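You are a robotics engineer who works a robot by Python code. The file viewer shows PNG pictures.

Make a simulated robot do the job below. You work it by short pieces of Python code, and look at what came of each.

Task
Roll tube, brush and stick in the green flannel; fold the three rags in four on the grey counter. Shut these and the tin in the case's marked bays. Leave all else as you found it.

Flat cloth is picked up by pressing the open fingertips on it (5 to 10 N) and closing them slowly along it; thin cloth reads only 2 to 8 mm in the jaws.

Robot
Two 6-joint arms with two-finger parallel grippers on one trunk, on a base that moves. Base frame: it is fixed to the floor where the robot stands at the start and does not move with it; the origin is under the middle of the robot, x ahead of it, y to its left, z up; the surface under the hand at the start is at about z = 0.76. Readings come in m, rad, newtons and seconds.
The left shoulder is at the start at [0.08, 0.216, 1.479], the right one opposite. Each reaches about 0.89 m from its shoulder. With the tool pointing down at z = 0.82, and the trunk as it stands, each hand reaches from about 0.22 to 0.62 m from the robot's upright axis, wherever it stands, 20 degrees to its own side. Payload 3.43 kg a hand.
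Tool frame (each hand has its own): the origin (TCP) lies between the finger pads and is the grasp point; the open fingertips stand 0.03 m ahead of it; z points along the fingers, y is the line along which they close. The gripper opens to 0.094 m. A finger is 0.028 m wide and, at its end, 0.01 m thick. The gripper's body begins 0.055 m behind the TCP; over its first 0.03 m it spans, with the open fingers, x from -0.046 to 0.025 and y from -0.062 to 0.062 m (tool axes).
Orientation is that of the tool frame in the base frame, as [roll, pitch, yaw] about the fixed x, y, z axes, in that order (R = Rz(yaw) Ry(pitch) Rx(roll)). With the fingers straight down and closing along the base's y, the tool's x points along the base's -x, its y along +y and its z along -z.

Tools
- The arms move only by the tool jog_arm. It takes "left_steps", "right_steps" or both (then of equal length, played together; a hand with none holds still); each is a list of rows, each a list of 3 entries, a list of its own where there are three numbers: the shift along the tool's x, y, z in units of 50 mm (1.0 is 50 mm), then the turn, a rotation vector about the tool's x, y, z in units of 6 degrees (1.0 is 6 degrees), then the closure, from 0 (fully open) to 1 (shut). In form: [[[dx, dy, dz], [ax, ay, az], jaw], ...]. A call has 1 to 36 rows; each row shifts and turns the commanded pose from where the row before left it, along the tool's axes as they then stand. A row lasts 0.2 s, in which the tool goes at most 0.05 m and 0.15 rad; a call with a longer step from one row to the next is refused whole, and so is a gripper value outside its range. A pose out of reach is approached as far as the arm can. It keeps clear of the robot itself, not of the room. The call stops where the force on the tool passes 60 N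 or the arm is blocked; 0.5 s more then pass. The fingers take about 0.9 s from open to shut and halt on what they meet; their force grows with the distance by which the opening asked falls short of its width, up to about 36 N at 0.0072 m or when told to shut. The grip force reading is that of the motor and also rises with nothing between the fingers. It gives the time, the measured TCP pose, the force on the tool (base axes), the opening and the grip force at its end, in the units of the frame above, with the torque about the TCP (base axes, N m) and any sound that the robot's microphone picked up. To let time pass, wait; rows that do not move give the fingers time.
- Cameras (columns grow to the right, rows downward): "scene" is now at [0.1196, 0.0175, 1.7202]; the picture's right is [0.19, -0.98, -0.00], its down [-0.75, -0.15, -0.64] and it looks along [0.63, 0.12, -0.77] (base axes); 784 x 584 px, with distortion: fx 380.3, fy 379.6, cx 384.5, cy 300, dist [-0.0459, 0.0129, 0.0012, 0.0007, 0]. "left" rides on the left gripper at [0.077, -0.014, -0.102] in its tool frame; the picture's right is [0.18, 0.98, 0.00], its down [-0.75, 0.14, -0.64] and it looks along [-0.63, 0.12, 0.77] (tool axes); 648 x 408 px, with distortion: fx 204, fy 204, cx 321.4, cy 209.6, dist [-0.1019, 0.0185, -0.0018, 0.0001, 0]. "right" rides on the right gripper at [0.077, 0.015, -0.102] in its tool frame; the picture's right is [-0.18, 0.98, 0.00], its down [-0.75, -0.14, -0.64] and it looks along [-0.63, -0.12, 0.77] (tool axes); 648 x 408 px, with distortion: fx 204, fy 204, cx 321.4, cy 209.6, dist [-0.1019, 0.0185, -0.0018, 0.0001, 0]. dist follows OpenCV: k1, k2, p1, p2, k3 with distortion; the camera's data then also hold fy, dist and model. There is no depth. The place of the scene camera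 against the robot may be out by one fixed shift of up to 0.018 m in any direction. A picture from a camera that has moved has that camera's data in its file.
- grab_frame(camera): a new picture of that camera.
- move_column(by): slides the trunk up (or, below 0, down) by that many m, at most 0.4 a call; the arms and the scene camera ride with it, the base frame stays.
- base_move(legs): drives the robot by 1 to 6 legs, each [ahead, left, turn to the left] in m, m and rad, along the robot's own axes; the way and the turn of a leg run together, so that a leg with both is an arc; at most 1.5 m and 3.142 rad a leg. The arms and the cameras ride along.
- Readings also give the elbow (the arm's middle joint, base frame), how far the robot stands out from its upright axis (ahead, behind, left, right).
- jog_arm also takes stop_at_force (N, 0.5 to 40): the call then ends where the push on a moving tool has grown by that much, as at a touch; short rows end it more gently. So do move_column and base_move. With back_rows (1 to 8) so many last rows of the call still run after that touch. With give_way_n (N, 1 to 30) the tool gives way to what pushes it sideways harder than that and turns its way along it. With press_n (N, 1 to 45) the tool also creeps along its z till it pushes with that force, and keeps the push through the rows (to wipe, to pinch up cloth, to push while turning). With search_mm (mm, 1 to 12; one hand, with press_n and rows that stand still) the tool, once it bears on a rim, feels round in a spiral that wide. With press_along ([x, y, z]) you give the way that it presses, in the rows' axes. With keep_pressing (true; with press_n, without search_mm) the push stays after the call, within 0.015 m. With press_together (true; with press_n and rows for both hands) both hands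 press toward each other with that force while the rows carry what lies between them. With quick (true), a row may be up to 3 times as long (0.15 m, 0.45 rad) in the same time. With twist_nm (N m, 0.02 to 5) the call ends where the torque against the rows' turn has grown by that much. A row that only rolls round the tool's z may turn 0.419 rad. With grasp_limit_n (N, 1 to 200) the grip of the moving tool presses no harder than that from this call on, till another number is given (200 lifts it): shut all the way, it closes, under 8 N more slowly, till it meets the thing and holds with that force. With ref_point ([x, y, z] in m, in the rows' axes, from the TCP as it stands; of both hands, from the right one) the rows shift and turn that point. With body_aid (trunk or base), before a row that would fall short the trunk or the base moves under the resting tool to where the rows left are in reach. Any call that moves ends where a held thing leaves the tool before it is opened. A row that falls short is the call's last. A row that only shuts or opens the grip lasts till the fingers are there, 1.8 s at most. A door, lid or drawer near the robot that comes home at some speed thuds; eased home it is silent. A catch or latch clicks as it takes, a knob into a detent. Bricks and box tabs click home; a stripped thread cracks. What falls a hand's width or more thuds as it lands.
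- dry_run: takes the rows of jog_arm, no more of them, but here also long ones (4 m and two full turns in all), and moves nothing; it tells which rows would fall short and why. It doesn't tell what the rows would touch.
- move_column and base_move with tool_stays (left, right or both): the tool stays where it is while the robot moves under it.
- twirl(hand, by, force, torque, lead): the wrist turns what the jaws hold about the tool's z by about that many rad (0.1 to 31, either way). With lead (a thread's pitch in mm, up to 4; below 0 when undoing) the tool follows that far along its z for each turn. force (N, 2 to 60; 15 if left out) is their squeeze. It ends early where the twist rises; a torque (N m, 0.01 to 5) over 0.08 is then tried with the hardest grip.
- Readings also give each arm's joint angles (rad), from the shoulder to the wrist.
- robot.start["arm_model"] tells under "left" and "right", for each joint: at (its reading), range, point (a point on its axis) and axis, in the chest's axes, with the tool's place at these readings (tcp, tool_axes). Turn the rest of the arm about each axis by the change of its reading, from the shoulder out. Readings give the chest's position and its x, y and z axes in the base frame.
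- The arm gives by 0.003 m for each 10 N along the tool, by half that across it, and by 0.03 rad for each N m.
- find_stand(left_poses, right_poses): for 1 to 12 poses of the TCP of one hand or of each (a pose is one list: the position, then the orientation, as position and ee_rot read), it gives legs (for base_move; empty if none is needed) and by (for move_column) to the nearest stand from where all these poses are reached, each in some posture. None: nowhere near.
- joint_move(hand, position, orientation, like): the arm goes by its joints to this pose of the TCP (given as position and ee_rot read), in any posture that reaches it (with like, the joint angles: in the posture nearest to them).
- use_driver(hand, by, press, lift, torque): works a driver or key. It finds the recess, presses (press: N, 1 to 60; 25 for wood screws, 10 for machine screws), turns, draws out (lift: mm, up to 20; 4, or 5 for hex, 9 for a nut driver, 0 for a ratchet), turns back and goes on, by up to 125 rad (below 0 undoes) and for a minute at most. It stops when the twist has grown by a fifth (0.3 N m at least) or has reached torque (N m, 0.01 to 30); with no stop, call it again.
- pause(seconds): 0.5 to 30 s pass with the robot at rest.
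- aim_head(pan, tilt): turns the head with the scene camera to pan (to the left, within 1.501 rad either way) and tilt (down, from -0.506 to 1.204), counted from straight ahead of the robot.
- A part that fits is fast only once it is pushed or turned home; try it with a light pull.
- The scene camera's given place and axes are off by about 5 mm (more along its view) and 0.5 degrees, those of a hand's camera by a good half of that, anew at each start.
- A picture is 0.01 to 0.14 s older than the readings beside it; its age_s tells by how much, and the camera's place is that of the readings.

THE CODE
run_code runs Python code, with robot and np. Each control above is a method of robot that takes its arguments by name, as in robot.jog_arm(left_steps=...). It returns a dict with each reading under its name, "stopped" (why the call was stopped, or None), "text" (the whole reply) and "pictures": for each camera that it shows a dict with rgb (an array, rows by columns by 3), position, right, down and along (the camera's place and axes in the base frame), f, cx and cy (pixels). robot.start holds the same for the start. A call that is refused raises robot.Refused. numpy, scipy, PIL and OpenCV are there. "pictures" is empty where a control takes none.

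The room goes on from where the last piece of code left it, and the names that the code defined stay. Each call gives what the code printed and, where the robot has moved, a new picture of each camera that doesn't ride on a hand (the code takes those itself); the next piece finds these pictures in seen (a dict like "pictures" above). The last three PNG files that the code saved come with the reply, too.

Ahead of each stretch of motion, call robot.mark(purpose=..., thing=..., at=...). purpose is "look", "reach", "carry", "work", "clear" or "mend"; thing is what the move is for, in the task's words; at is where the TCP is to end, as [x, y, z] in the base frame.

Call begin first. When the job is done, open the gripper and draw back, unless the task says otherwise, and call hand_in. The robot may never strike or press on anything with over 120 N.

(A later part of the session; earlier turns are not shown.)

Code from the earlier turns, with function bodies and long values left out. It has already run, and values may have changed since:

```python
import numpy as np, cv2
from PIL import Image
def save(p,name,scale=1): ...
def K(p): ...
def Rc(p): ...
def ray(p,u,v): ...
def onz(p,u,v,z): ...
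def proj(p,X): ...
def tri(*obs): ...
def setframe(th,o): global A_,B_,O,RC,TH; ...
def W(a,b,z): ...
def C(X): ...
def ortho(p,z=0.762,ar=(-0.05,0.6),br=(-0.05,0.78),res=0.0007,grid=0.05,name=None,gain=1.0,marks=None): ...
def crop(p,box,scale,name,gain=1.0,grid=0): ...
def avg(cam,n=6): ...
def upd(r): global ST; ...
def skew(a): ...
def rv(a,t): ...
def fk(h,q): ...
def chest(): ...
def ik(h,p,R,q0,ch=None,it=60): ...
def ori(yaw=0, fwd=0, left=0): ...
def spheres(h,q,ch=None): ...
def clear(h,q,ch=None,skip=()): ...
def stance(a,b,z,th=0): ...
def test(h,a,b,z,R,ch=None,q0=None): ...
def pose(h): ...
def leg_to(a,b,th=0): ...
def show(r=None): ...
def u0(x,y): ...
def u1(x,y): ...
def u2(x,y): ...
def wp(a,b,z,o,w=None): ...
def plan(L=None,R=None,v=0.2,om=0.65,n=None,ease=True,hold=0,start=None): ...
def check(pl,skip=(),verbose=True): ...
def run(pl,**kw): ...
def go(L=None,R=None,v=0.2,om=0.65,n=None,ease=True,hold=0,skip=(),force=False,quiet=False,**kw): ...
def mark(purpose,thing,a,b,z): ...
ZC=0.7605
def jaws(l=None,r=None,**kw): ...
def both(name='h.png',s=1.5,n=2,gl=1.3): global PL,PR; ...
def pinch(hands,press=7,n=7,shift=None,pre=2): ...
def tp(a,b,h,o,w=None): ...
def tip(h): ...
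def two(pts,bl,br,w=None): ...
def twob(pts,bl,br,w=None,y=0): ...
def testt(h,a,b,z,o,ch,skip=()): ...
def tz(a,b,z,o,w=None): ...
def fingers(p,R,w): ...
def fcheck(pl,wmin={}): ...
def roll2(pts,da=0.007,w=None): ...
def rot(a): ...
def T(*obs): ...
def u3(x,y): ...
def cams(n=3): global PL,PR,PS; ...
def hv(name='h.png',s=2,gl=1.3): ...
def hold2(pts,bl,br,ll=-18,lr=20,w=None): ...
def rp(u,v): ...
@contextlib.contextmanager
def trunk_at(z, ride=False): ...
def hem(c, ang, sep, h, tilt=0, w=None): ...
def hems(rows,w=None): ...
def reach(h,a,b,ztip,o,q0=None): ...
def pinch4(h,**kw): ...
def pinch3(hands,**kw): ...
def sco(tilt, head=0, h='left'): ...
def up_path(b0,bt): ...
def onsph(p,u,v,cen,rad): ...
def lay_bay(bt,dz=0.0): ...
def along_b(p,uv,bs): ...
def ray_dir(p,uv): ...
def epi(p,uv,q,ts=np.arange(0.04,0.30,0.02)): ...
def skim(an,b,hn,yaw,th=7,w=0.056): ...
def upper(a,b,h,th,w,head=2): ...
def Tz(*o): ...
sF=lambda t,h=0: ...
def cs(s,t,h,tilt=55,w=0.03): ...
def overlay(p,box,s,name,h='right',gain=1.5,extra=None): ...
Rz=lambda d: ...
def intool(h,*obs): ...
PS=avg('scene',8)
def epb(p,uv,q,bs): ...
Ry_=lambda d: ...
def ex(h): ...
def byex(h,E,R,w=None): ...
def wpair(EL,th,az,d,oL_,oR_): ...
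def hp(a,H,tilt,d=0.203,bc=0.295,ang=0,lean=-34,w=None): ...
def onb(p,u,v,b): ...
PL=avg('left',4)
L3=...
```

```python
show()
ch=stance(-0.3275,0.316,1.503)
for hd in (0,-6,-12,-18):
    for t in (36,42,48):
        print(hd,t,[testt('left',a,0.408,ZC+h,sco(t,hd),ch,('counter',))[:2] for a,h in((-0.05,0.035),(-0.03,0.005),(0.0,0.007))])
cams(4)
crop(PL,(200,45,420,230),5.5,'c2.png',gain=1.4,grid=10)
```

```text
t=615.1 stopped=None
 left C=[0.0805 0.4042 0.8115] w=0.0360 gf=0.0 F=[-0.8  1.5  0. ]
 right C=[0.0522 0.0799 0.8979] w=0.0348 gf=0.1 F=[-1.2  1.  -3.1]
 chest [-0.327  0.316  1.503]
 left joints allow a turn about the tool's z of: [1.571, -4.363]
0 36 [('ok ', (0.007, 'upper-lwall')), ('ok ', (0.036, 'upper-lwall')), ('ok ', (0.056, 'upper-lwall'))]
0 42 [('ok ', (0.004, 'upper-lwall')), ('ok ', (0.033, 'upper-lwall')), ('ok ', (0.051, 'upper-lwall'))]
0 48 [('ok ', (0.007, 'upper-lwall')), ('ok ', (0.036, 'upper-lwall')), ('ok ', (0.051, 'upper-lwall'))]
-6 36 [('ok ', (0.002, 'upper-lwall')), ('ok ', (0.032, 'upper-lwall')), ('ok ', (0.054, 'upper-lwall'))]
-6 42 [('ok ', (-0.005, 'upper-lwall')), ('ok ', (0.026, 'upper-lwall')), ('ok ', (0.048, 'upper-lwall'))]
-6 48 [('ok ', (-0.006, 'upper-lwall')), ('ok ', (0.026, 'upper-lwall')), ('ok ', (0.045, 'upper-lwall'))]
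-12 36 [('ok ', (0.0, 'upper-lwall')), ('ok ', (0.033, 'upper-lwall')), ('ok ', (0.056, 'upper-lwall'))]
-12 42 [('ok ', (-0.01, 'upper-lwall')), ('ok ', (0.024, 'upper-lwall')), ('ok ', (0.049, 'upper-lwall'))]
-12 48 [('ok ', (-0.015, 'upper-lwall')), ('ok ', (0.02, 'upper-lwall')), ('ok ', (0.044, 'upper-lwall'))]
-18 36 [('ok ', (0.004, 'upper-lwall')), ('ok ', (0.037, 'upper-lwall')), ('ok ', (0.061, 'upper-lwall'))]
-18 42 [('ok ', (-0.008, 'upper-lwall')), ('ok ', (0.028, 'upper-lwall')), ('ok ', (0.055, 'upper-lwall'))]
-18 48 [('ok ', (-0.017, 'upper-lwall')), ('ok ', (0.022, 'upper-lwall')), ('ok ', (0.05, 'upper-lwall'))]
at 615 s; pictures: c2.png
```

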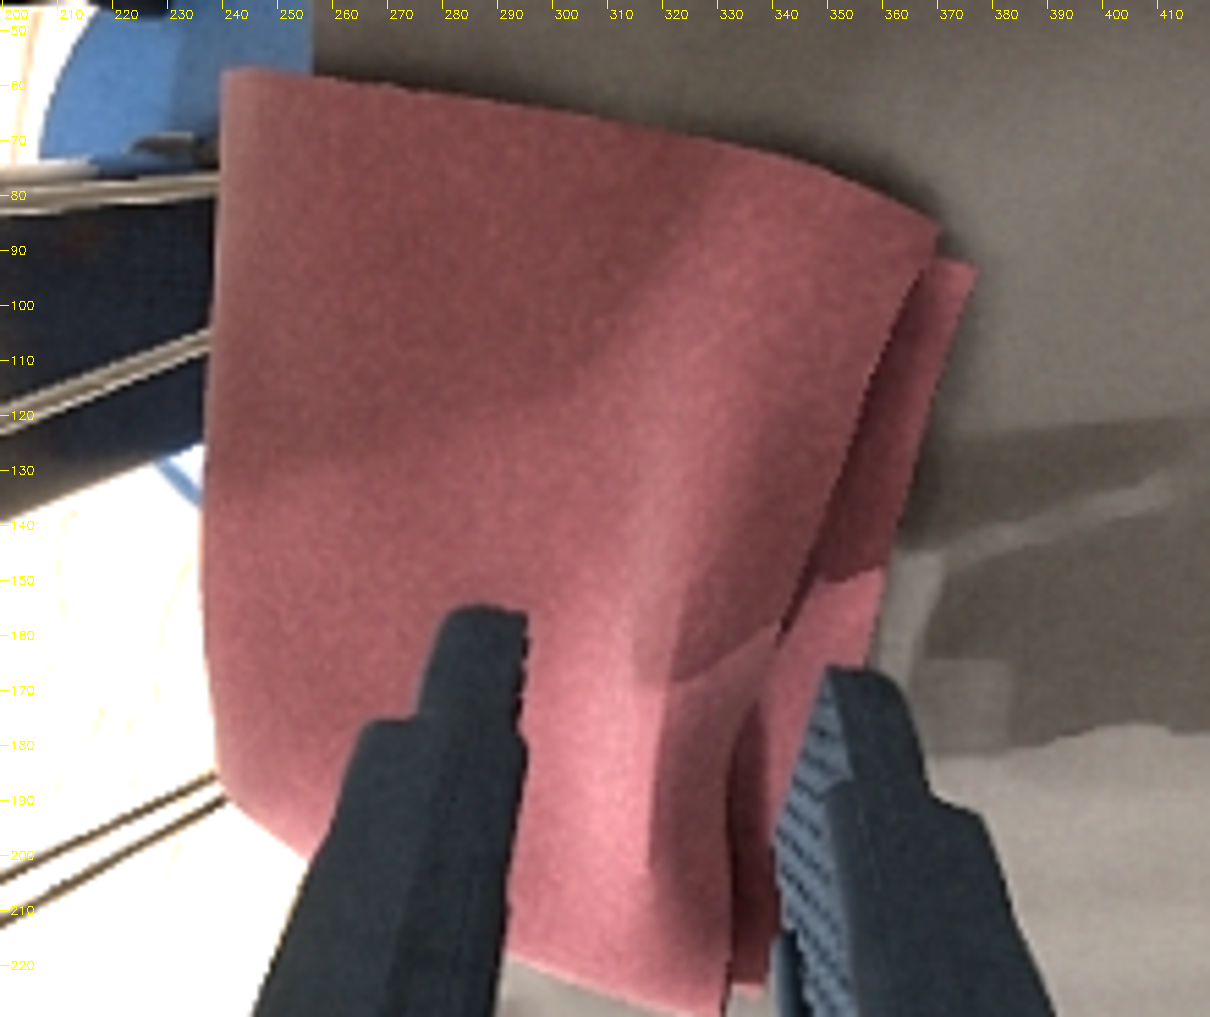

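```python
mark('reach','pink rag',-0.043,0.405,ZC+0.075)
go(L=[tp(0.082,0.404,0.056,(-94,-16,0),0.05),tp(0.04,0.405,0.085,(-92,8,0),0.06),tp(-0.008,0.405,0.078,(-90,28,1),0.07),tp(-0.024,0.405,0.052,sco(41,2),0.072)],v=0.14,om=0.65)
cams(5)
crop(PL,(230,45,450,260),5,'c2.png',gain=1.4,grid=10)
ortho(PS,z=ZC+0.003,ar=(-0.1,0.2),br=(0.25,0.55),res=0.0004,grid=0.02,name='o.png',gain=1.3)
ortho(PL,z=ZC+0.003,ar=(-0.1,0.2),br=(0.25,0.55),res=0.0004,grid=0.02,name='o2.png',gain=1.3)
```

```text
left rows 10 ikerr 0.0001@1 clear (0.016, 'upper-lwall', 10) dq 0.30 qend [-1.09 -0.44  1.57 -0.81 -0.95 -0.02]
arm-arm (0.217, 'body', 'cam', 6)
t=617.4 stopped=None
 left C=[-0.043   0.4035  0.836 ] w=0.0710 gf=0.3 F=[-0.2  1.6  3.1]
 right C=[0.0522 0.0799 0.898 ] w=0.0348 gf=0.1 F=[-1.4  1.5 -2.2]
 chest [-0.327  0.316  1.503]
 left joints allow a turn about the tool's z of: [2.967, -2.967]
at 617 s; pictures: scene, c2.png, o.png, o2.png
```

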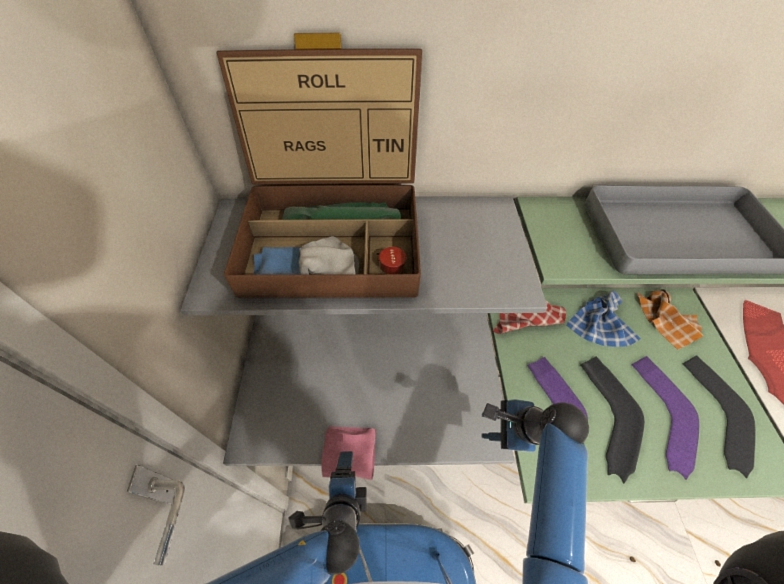

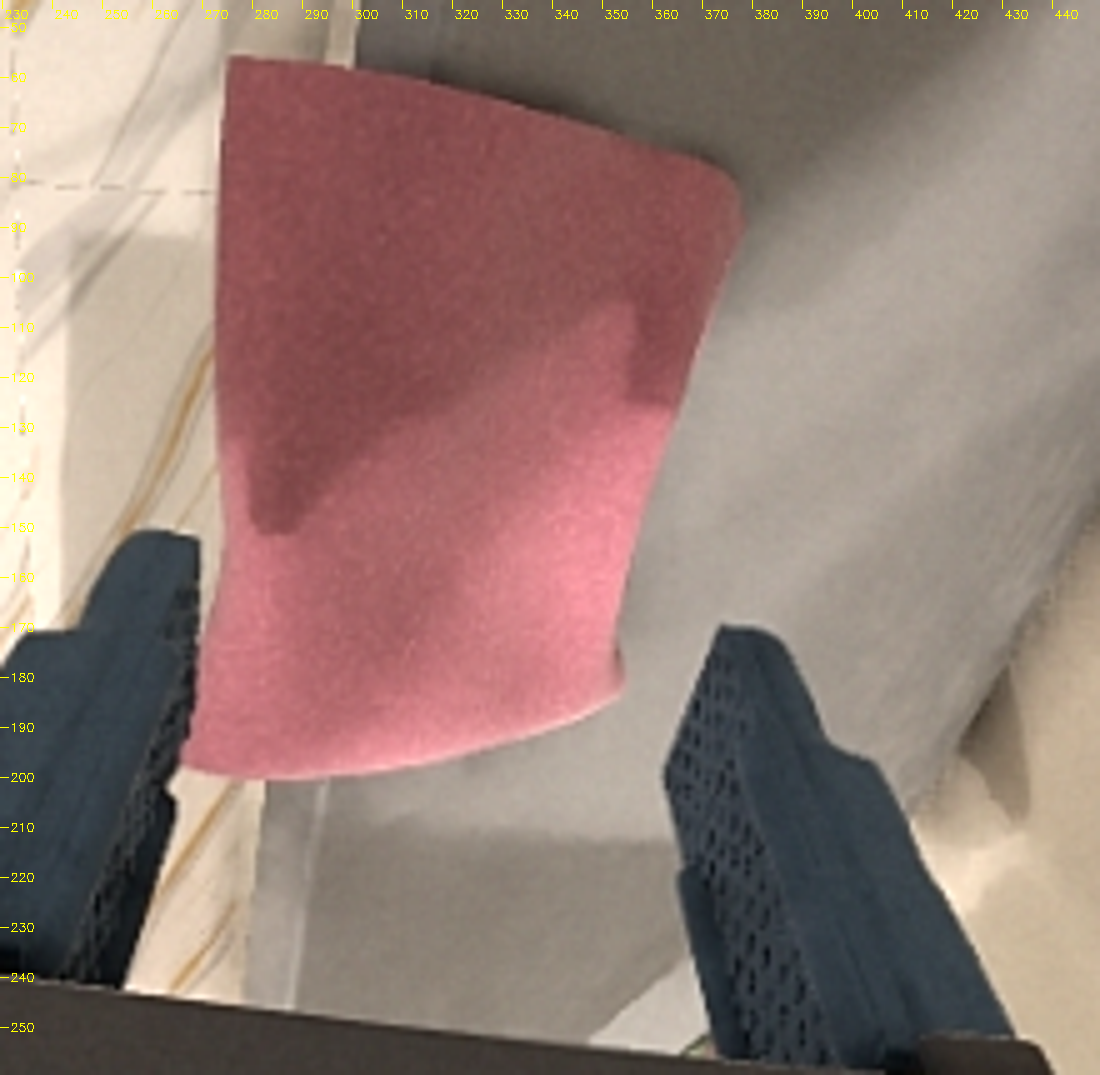

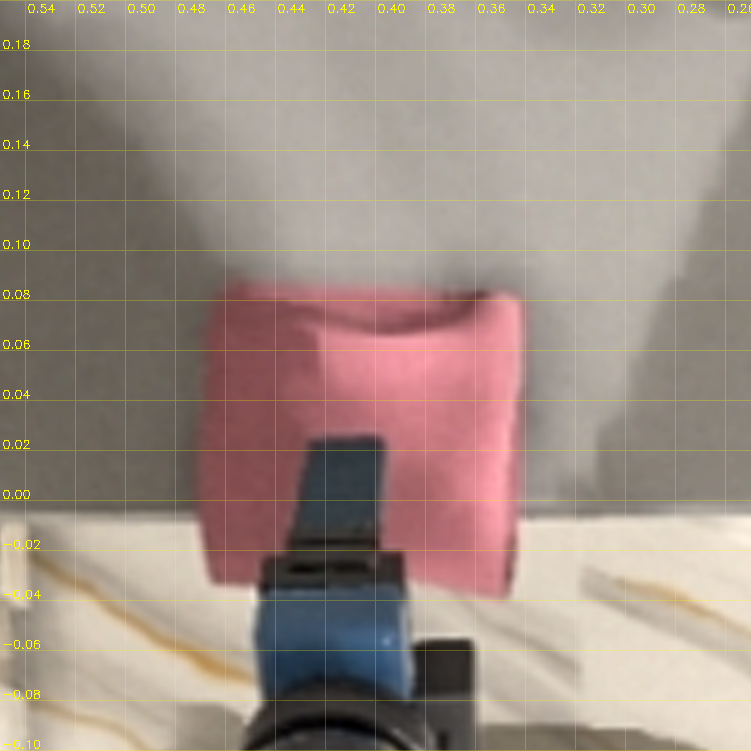

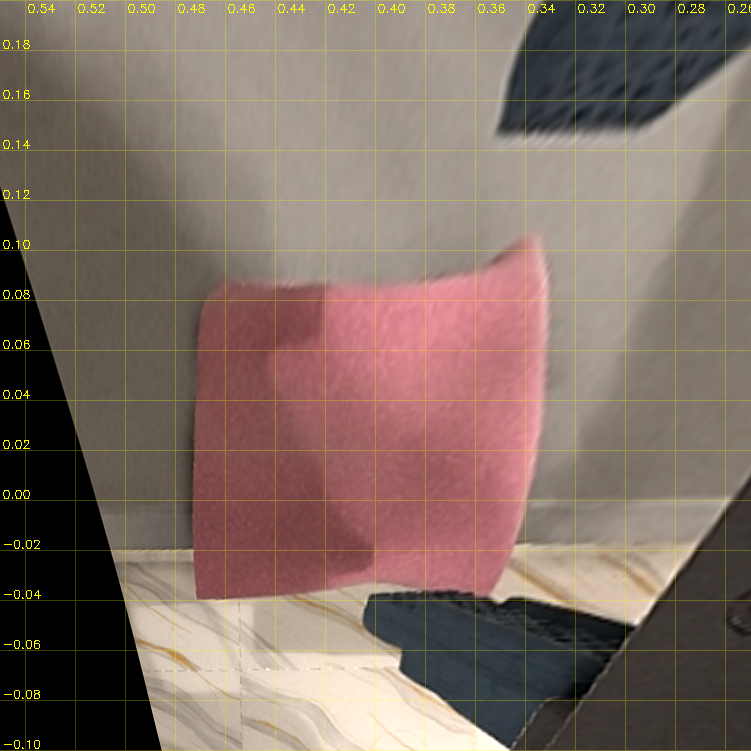

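```python
b0=0.408
mark('reach','pink rag',-0.04,b0,ZC+0.003)
go(L=[upper(0.005,b0,0.04,43,0.072),upper(0.005,b0,0.0065,44,0.07)],v=0.09)
cams(3)
crop(PL,(230,45,450,260),5,'c2.png',gain=1.4,grid=10)
```

```text
left rows 5 ikerr 0.0000@3 clear (0.016, 'upper-lwall', 0) dq 0.11 qend [-1.11 -0.3   1.17 -1.05 -0.81  0.31]
arm-arm (0.235, 'fore', 'upper', 0)
t=618.3 stopped=None
 left C=[-0.0424  0.4072  0.8104] w=0.0710 gf=0.1 F=[-1.1  0.2  2.7]
 right C=[0.0521 0.0799 0.898 ] w=0.0348 gf=0.1 F=[-1.3  1.5 -2.2]
 chest [-0.328  0.316  1.503]
 left hand out of reach, approached as far as the arm can: row 2 (row 2: the arm would meet the robot's body; short by 0.005 m and 0.0 rad)
 left joints allow a turn about the tool's z of: [0.0, -2.793]
at 618 s; pictures: scene, c2.png
```

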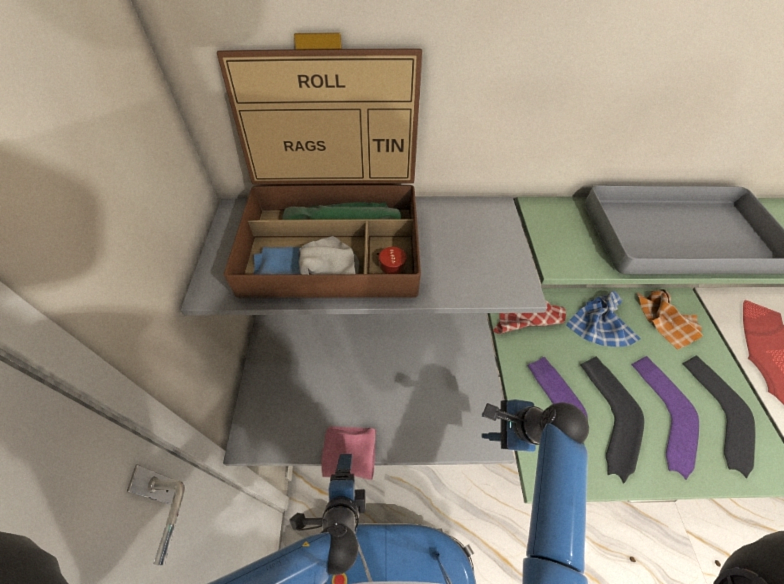

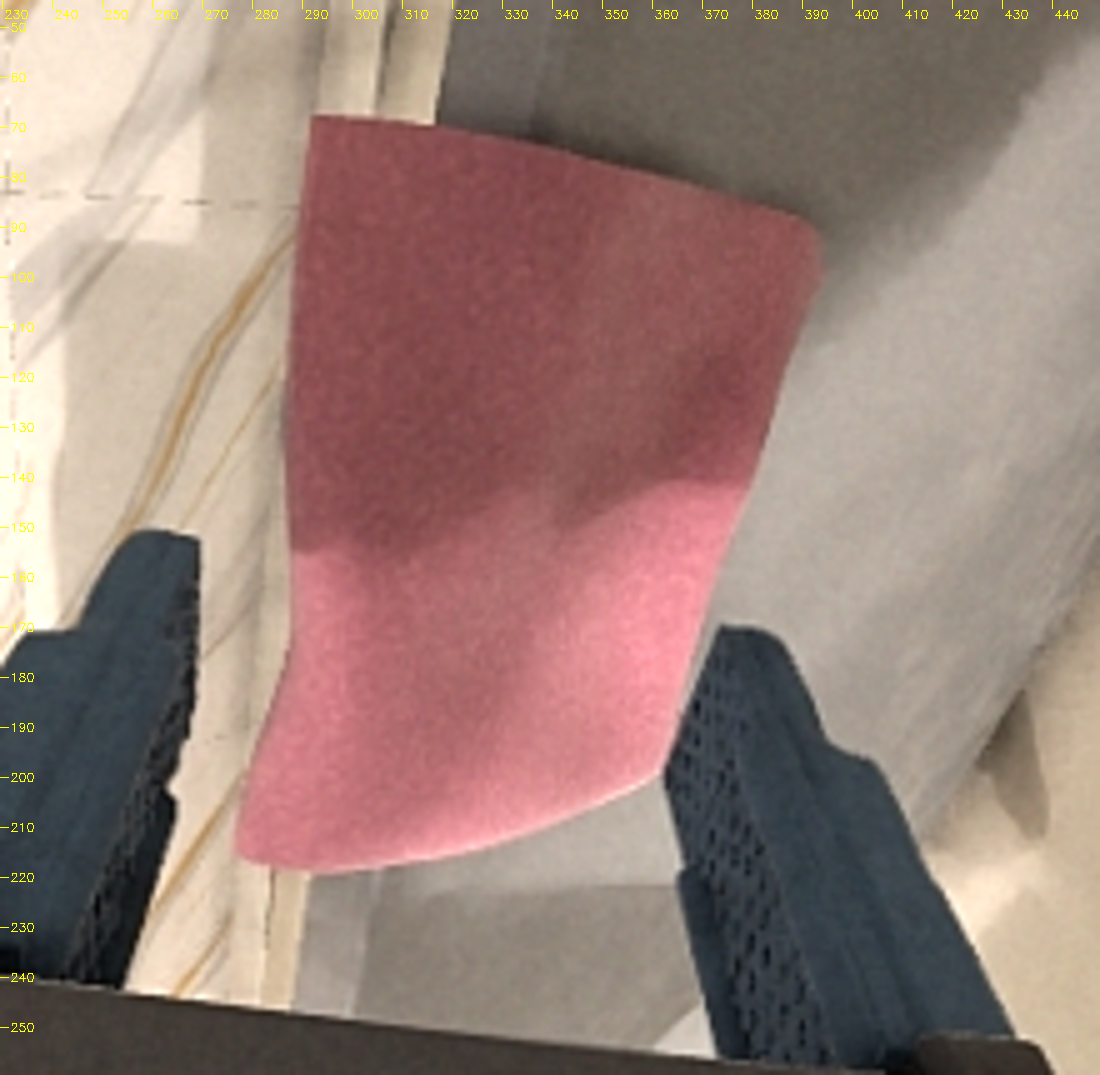

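```python
for t,hd in[(40,2),(40,-3),(37,0),(42,-6)]:
    Ls=[upper(0.006,b0,0.035,t,0.068,hd),upper(0.005,b0,0.0065,t,0.064,hd),upper(0.003,b0,0.006,t+1,0.04,hd),upper(0.001,b0,0.011,t+3,0.016,hd)]
    pl=plan(L=Ls,v=0.09); print(t,hd); check(pl,('counter',))
    r=robot.dry_run(left_steps=pl['left']['rows']); print(r['text'][:400])
```

```text
40 2
left rows 5 ikerr 0.0001@5 clear (0.027, 'upper-lwall', 0) dq 0.10 qend [-1.   -0.34  1.31 -0.97 -0.79  0.11]
arm-arm (0.25, 'fore', 'upper', 0)
every row is in reach
40 -3
left rows 5 ikerr 0.0001@5 clear (0.027, 'upper-lwall', 0) dq 0.10 qend [-0.95 -0.37  1.32 -0.99 -0.69  0.03]
arm-arm (0.25, 'fore', 'upper', 0)
every row is in reach
37 0
left rows 5 ikerr 0.0001@5 clear (0.027, 'upper-lwall', 0) dq 0.15 qend [-0.93 -0.36  1.35 -0.87 -0.74 -0.05]
arm-arm (0.25, 'fore', 'upper', 0)
every row is in reach
42 -6
left rows 5 ikerr 0.0001@5 clear (0.027, 'upper-lwall', 0) dq 0.12 qend [-0.94 -0.38  1.3  -1.08 -0.63  0.07]
arm-arm (0.25, 'fore', 'upper', 0)
every row is in reach
at 618 s; pictures: scene
```

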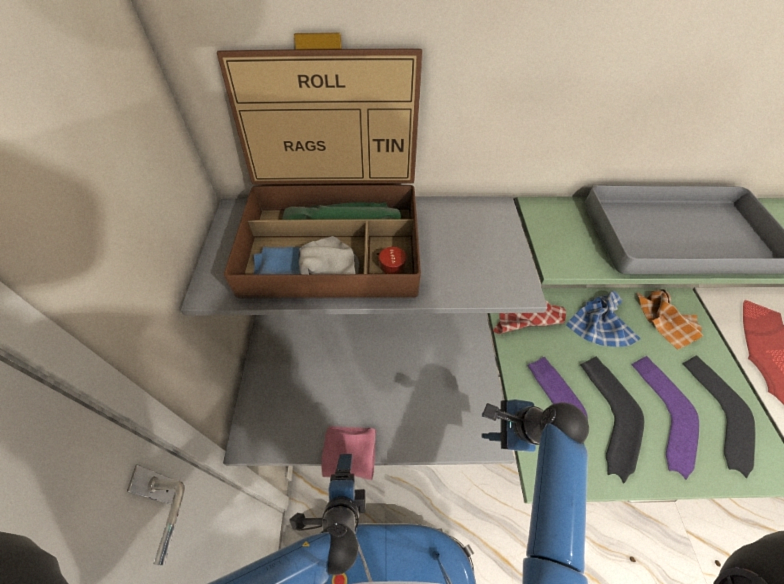

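```python
t,hd=40.5,-3
go(L=[upper(0.006,b0,0.035,t,0.068,hd),upper(0.005,b0,0.0065,t,0.064,hd)],v=0.08)
cams(3)
crop(PL,(230,45,450,260),5,'c2.png',gain=1.4,grid=10)
```

```text
left rows 4 ikerr 0.0000@1 clear (0.027, 'upper-lwall', 0) dq 0.09 qend [-0.99 -0.35  1.25 -0.96 -0.69  0.07]
arm-arm (0.25, 'fore', 'upper', 0)
t=619.5 stopped=None
 left C=[-0.0383  0.4089  0.7694] w=0.0640 gf=0.1 F=[-1.3  0.9  3.8]
 right C=[0.0521 0.0798 0.898 ] w=0.0348 gf=0.1 F=[-1.4  1.5 -2.2]
 chest [-0.328  0.316  1.503]
 left joints allow a turn about the tool's z of: [2.967, -2.967]
at 620 s; pictures: scene, c2.png
```

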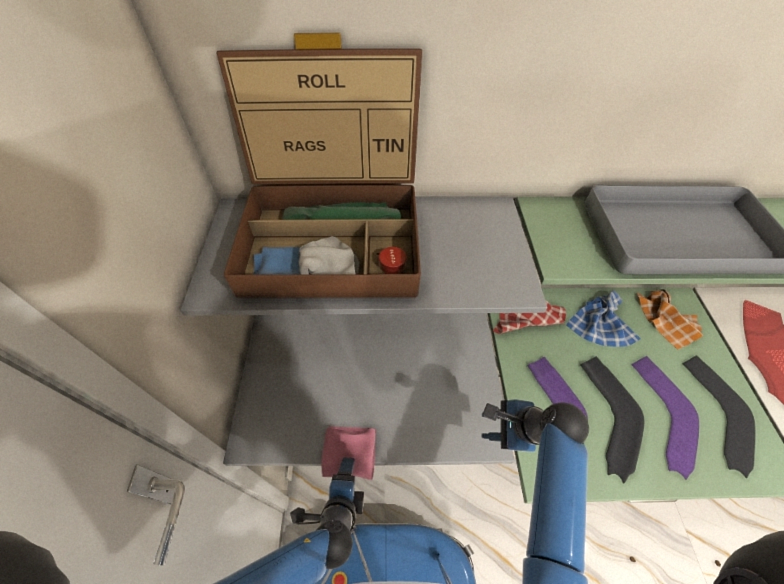

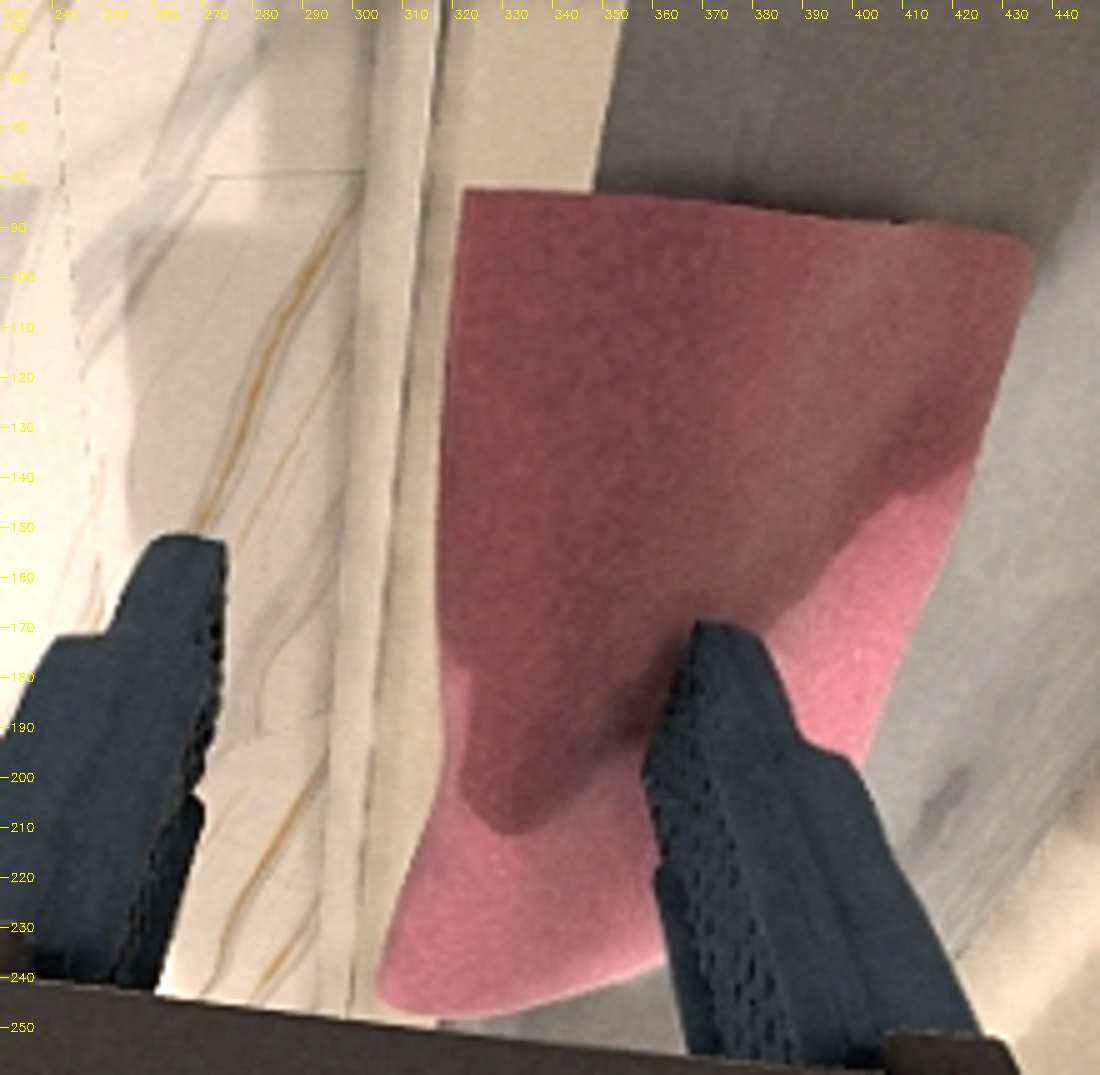

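```python
Ls=[upper(0.006,b0,0.0055,43.5,0.052,-5),upper(0.006,b0,0.0055,44.5,0.034,-5),upper(0.002,b0,0.0105,45,0.017,-4)]
pl=plan(L=Ls,n=6,ease=False); ok=check(pl,('counter',))
r=robot.dry_run(left_steps=pl['left']['rows']); print(r['text'][:300])
if ok and 'every row' in r['text']:
    mark('work','pink rag',-0.026,b0,ZC+0.026)
    run(pl); show()
    jaws(l=0.0); show()
    cams(3)
    crop(PL,(230,45,450,260),5,'c2.png',gain=1.4,grid=10)
```

```text
left rows 6 ikerr 0.0001@5 clear (0.045, 'upper-lwall', 6) dq 0.04 qend [-0.96 -0.36  1.29 -1.07 -0.68  0.11]
arm-arm (0.271, 'body', 'cam', 6)
every row is in reach
t=621.5 stopped=None
 left C=[-0.0255  0.4096  0.7855] w=0.0174 gf=0.1 F=[-2.7 -0.   0.8]
 right C=[0.0522 0.0799 0.898 ] w=0.0348 gf=0.0 F=[-1.3  1.5 -2.2]
 chest [-0.327  0.316  1.503]
 left joints allow a turn about the tool's z of: [3.142, -2.793]
t=622.3 stopped=None
 left C=[-0.0254  0.4096  0.7866] w=0.0041 gf=36.3 F=[-0.3  0.9  1.7]
 right C=[0.0521 0.0799 0.898 ] w=0.0348 gf=0.0 F=[-1.4  1.5 -2.2]
 chest [-0.328  0.316  1.503]
 left joints allow a turn about the tool's z of: [3.142, -2.793]
at 622 s; pictures: scene, c2.png
```

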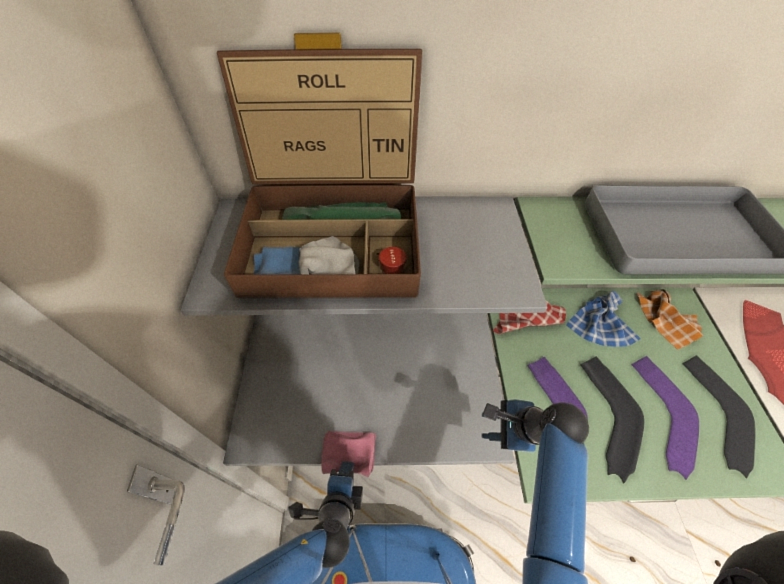

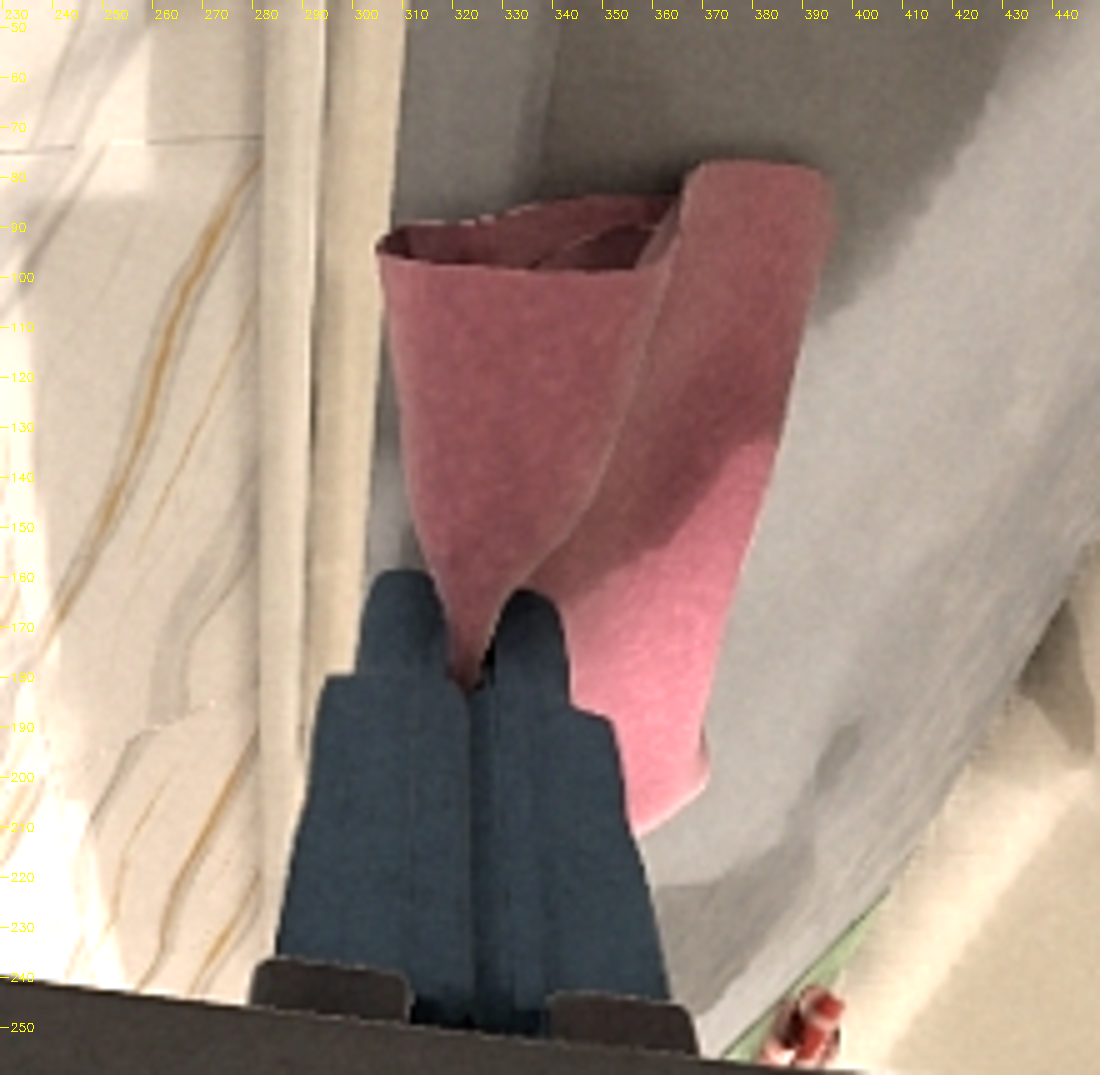

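```python
bt=0.53
U=[tz(0.012,b0,0.80,sco(40,-2)),tz(0.06,b0-0.008,0.90,sco(28,0)),tz(0.105,0.375,1.08,sco(34,-3)),tz(0.122,0.345,1.24,sco(48,-10)),tz(0.17,0.355,1.322,sco(55,-11)),tz(0.265,0.45,1.328,sco(51,-3)),tz(0.30,bt-0.012,1.305,sco(45,0))]
pl=plan(L=U,v=0.18,om=0.55,hold=2); ok=check(pl)
r1=robot.dry_run(left_steps=pl['left']['rows'][:36]); print(len(pl['left']['rows']),r1['text'][:300])
if ok and 'every row' in r1['text']:
    mark('carry','pink rag',0.28,bt-0.012,1.326)
    run(pl); show()
    cams(5)
    Image.fromarray(np.clip(PL['rgb']*1.2,0,255).astype(np.uint8)).resize((1296,816),Image.BICUBIC).save('c2.png')
    crop(PS,(200,150,440,320),5,'c3.png',gain=1.3,grid=20)
```

```text
left rows 26 ikerr 0.0019@16 clear (0.043, 'upper-lwall', 1) dq 0.32 qend [-0.04  0.5   2.17 -0.03 -1.89 -1.55]
arm-arm (0.204, 'body', 'cam', 7)
26 left hand would fall short: row 16 (row 16: joint 3 at its end (1 is at the shoulder); short by 0.021 m and 0.017 rad; another posture of the arm reaches the last pose; with body_aid the robot looks for a place from which the rows are in reach)
at 622 s; pictures: scene
```

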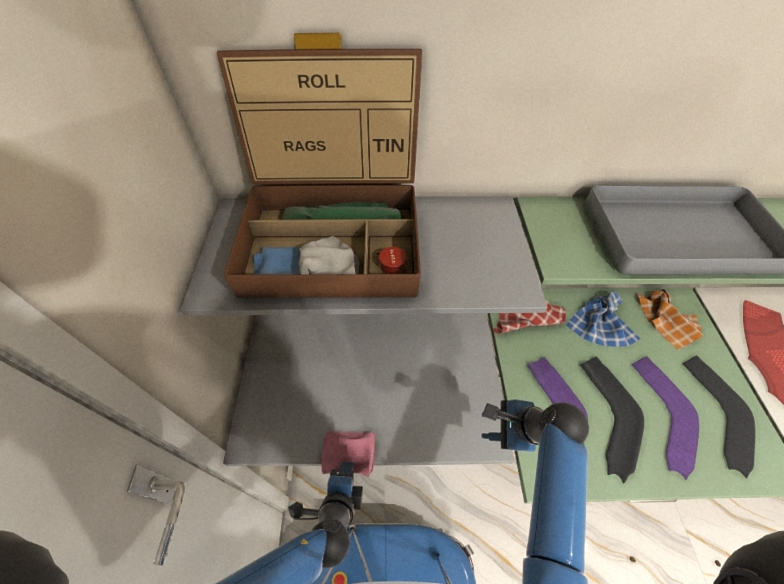

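```python
U=[tz(0.012,b0,0.80,sco(40,-2)),tz(0.065,b0-0.008,0.90,sco(28,0)),tz(0.108,0.375,1.08,sco(34,-3)),tz(0.132,0.34,1.24,sco(48,-10)),tz(0.182,0.36,1.32,sco(54,-9)),tz(0.265,0.45,1.326,sco(50.5,-3)),tz(0.30,bt-0.012,1.305,sco(45,0))]
pl=plan(L=U,v=0.18,om=0.55,hold=2); ok=check(pl)
r1=robot.dry_run(left_steps=pl['left']['rows'][:36]); print(len(pl['left']['rows']),r1['text'][:300])
if ok and 'every row' in r1['text']:
    mark('carry','pink rag',0.28,bt-0.012,1.326)
    run(pl); show()
    cams(5)
    Image.fromarray(np.clip(PL['rgb']*1.2,0,255).astype(np.uint8)).resize((1296,816),Image.BICUBIC).save('c2.png')
    crop(PS,(200,150,440,320),5,'c3.png',gain=1.3,grid=20)
```

```text
left rows 26 ikerr 0.0001@5 clear (0.043, 'upper-lwall', 1) dq 0.32 qend [-0.04  0.5   2.17 -0.03 -1.89 -1.55]
arm-arm (0.204, 'body', 'cam', 7)
26 every row is in reach
t=627.7 stopped=None
 left C=[0.2778 0.5183 1.3253] w=0.0041 gf=35.5 F=[-1.9 -0.3  2.7]
 right C=[0.0521 0.0798 0.898 ] w=0.0348 gf=0.1 F=[-2.2 -0.1 -1.8]
 chest [-0.328  0.316  1.503]
 left joints allow a turn about the tool's z of: [1.396, -4.538]
at 628 s; pictures: scene, c2.png, c3.png
```

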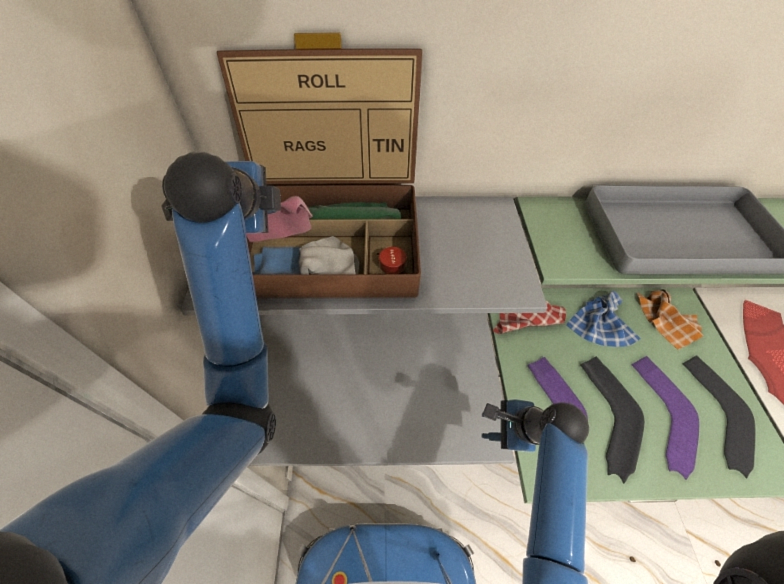

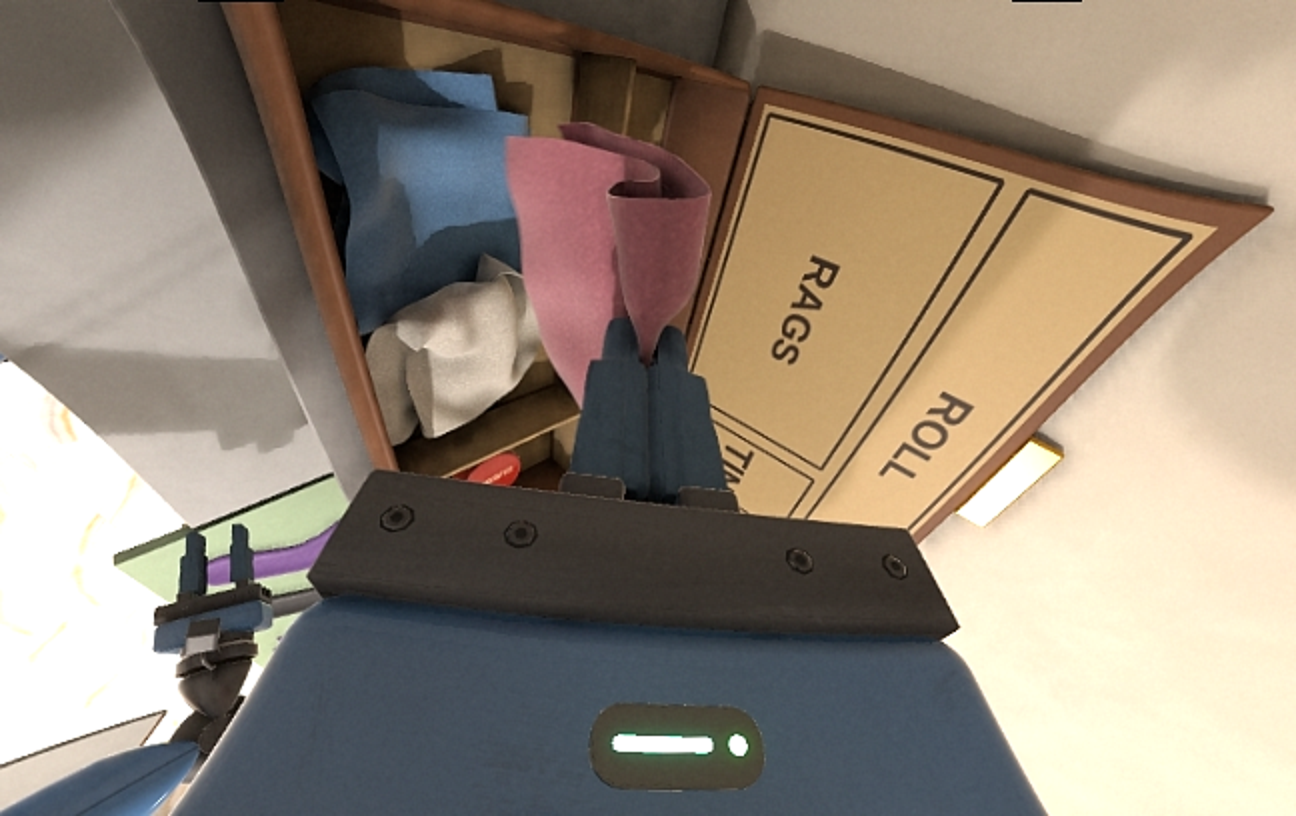

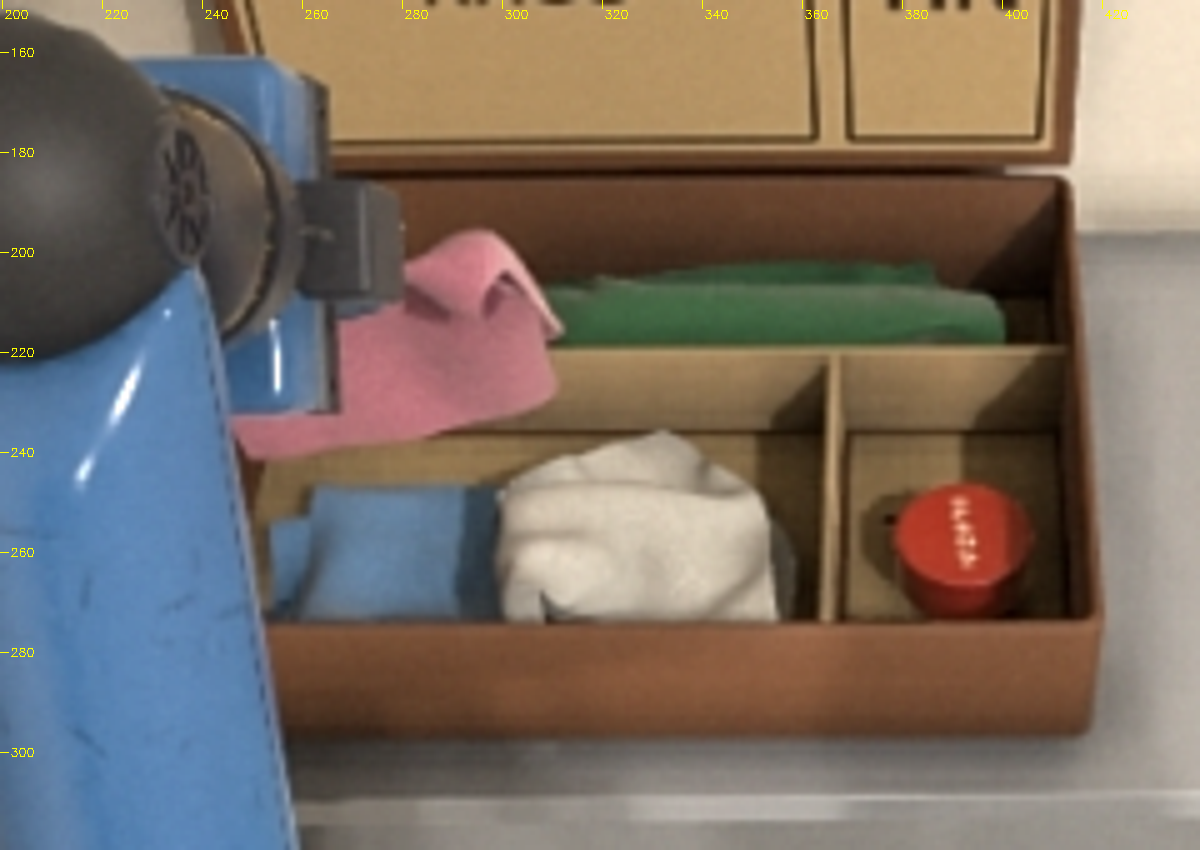

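```python
PL=avg('left',10)
crop(PL,(150,105,300,235),8,'c2.png',gain=1.5,grid=10)
crop(PL,(240,50,370,215),7,'c.png',gain=1.4,grid=10)
a=ortho(PL,z=1.158,ar=(0.21,0.41),br=(0.34,0.62),res=0.0003,grid=0.02,gain=1.5)
b=ortho(PS,z=1.158,ar=(0.21,0.41),br=(0.34,0.62),res=0.0003,grid=0.02,gain=1.2)
Image.fromarray(np.vstack([a,b])).save('o.png')
print(Tz((PL,254,69),(PS,250,241)))
```

```text
(array([0.294, 0.573, 1.22 ]), [0.0009, 0.0009])
at 628 s; pictures: c2.png, c.png, o.png
```

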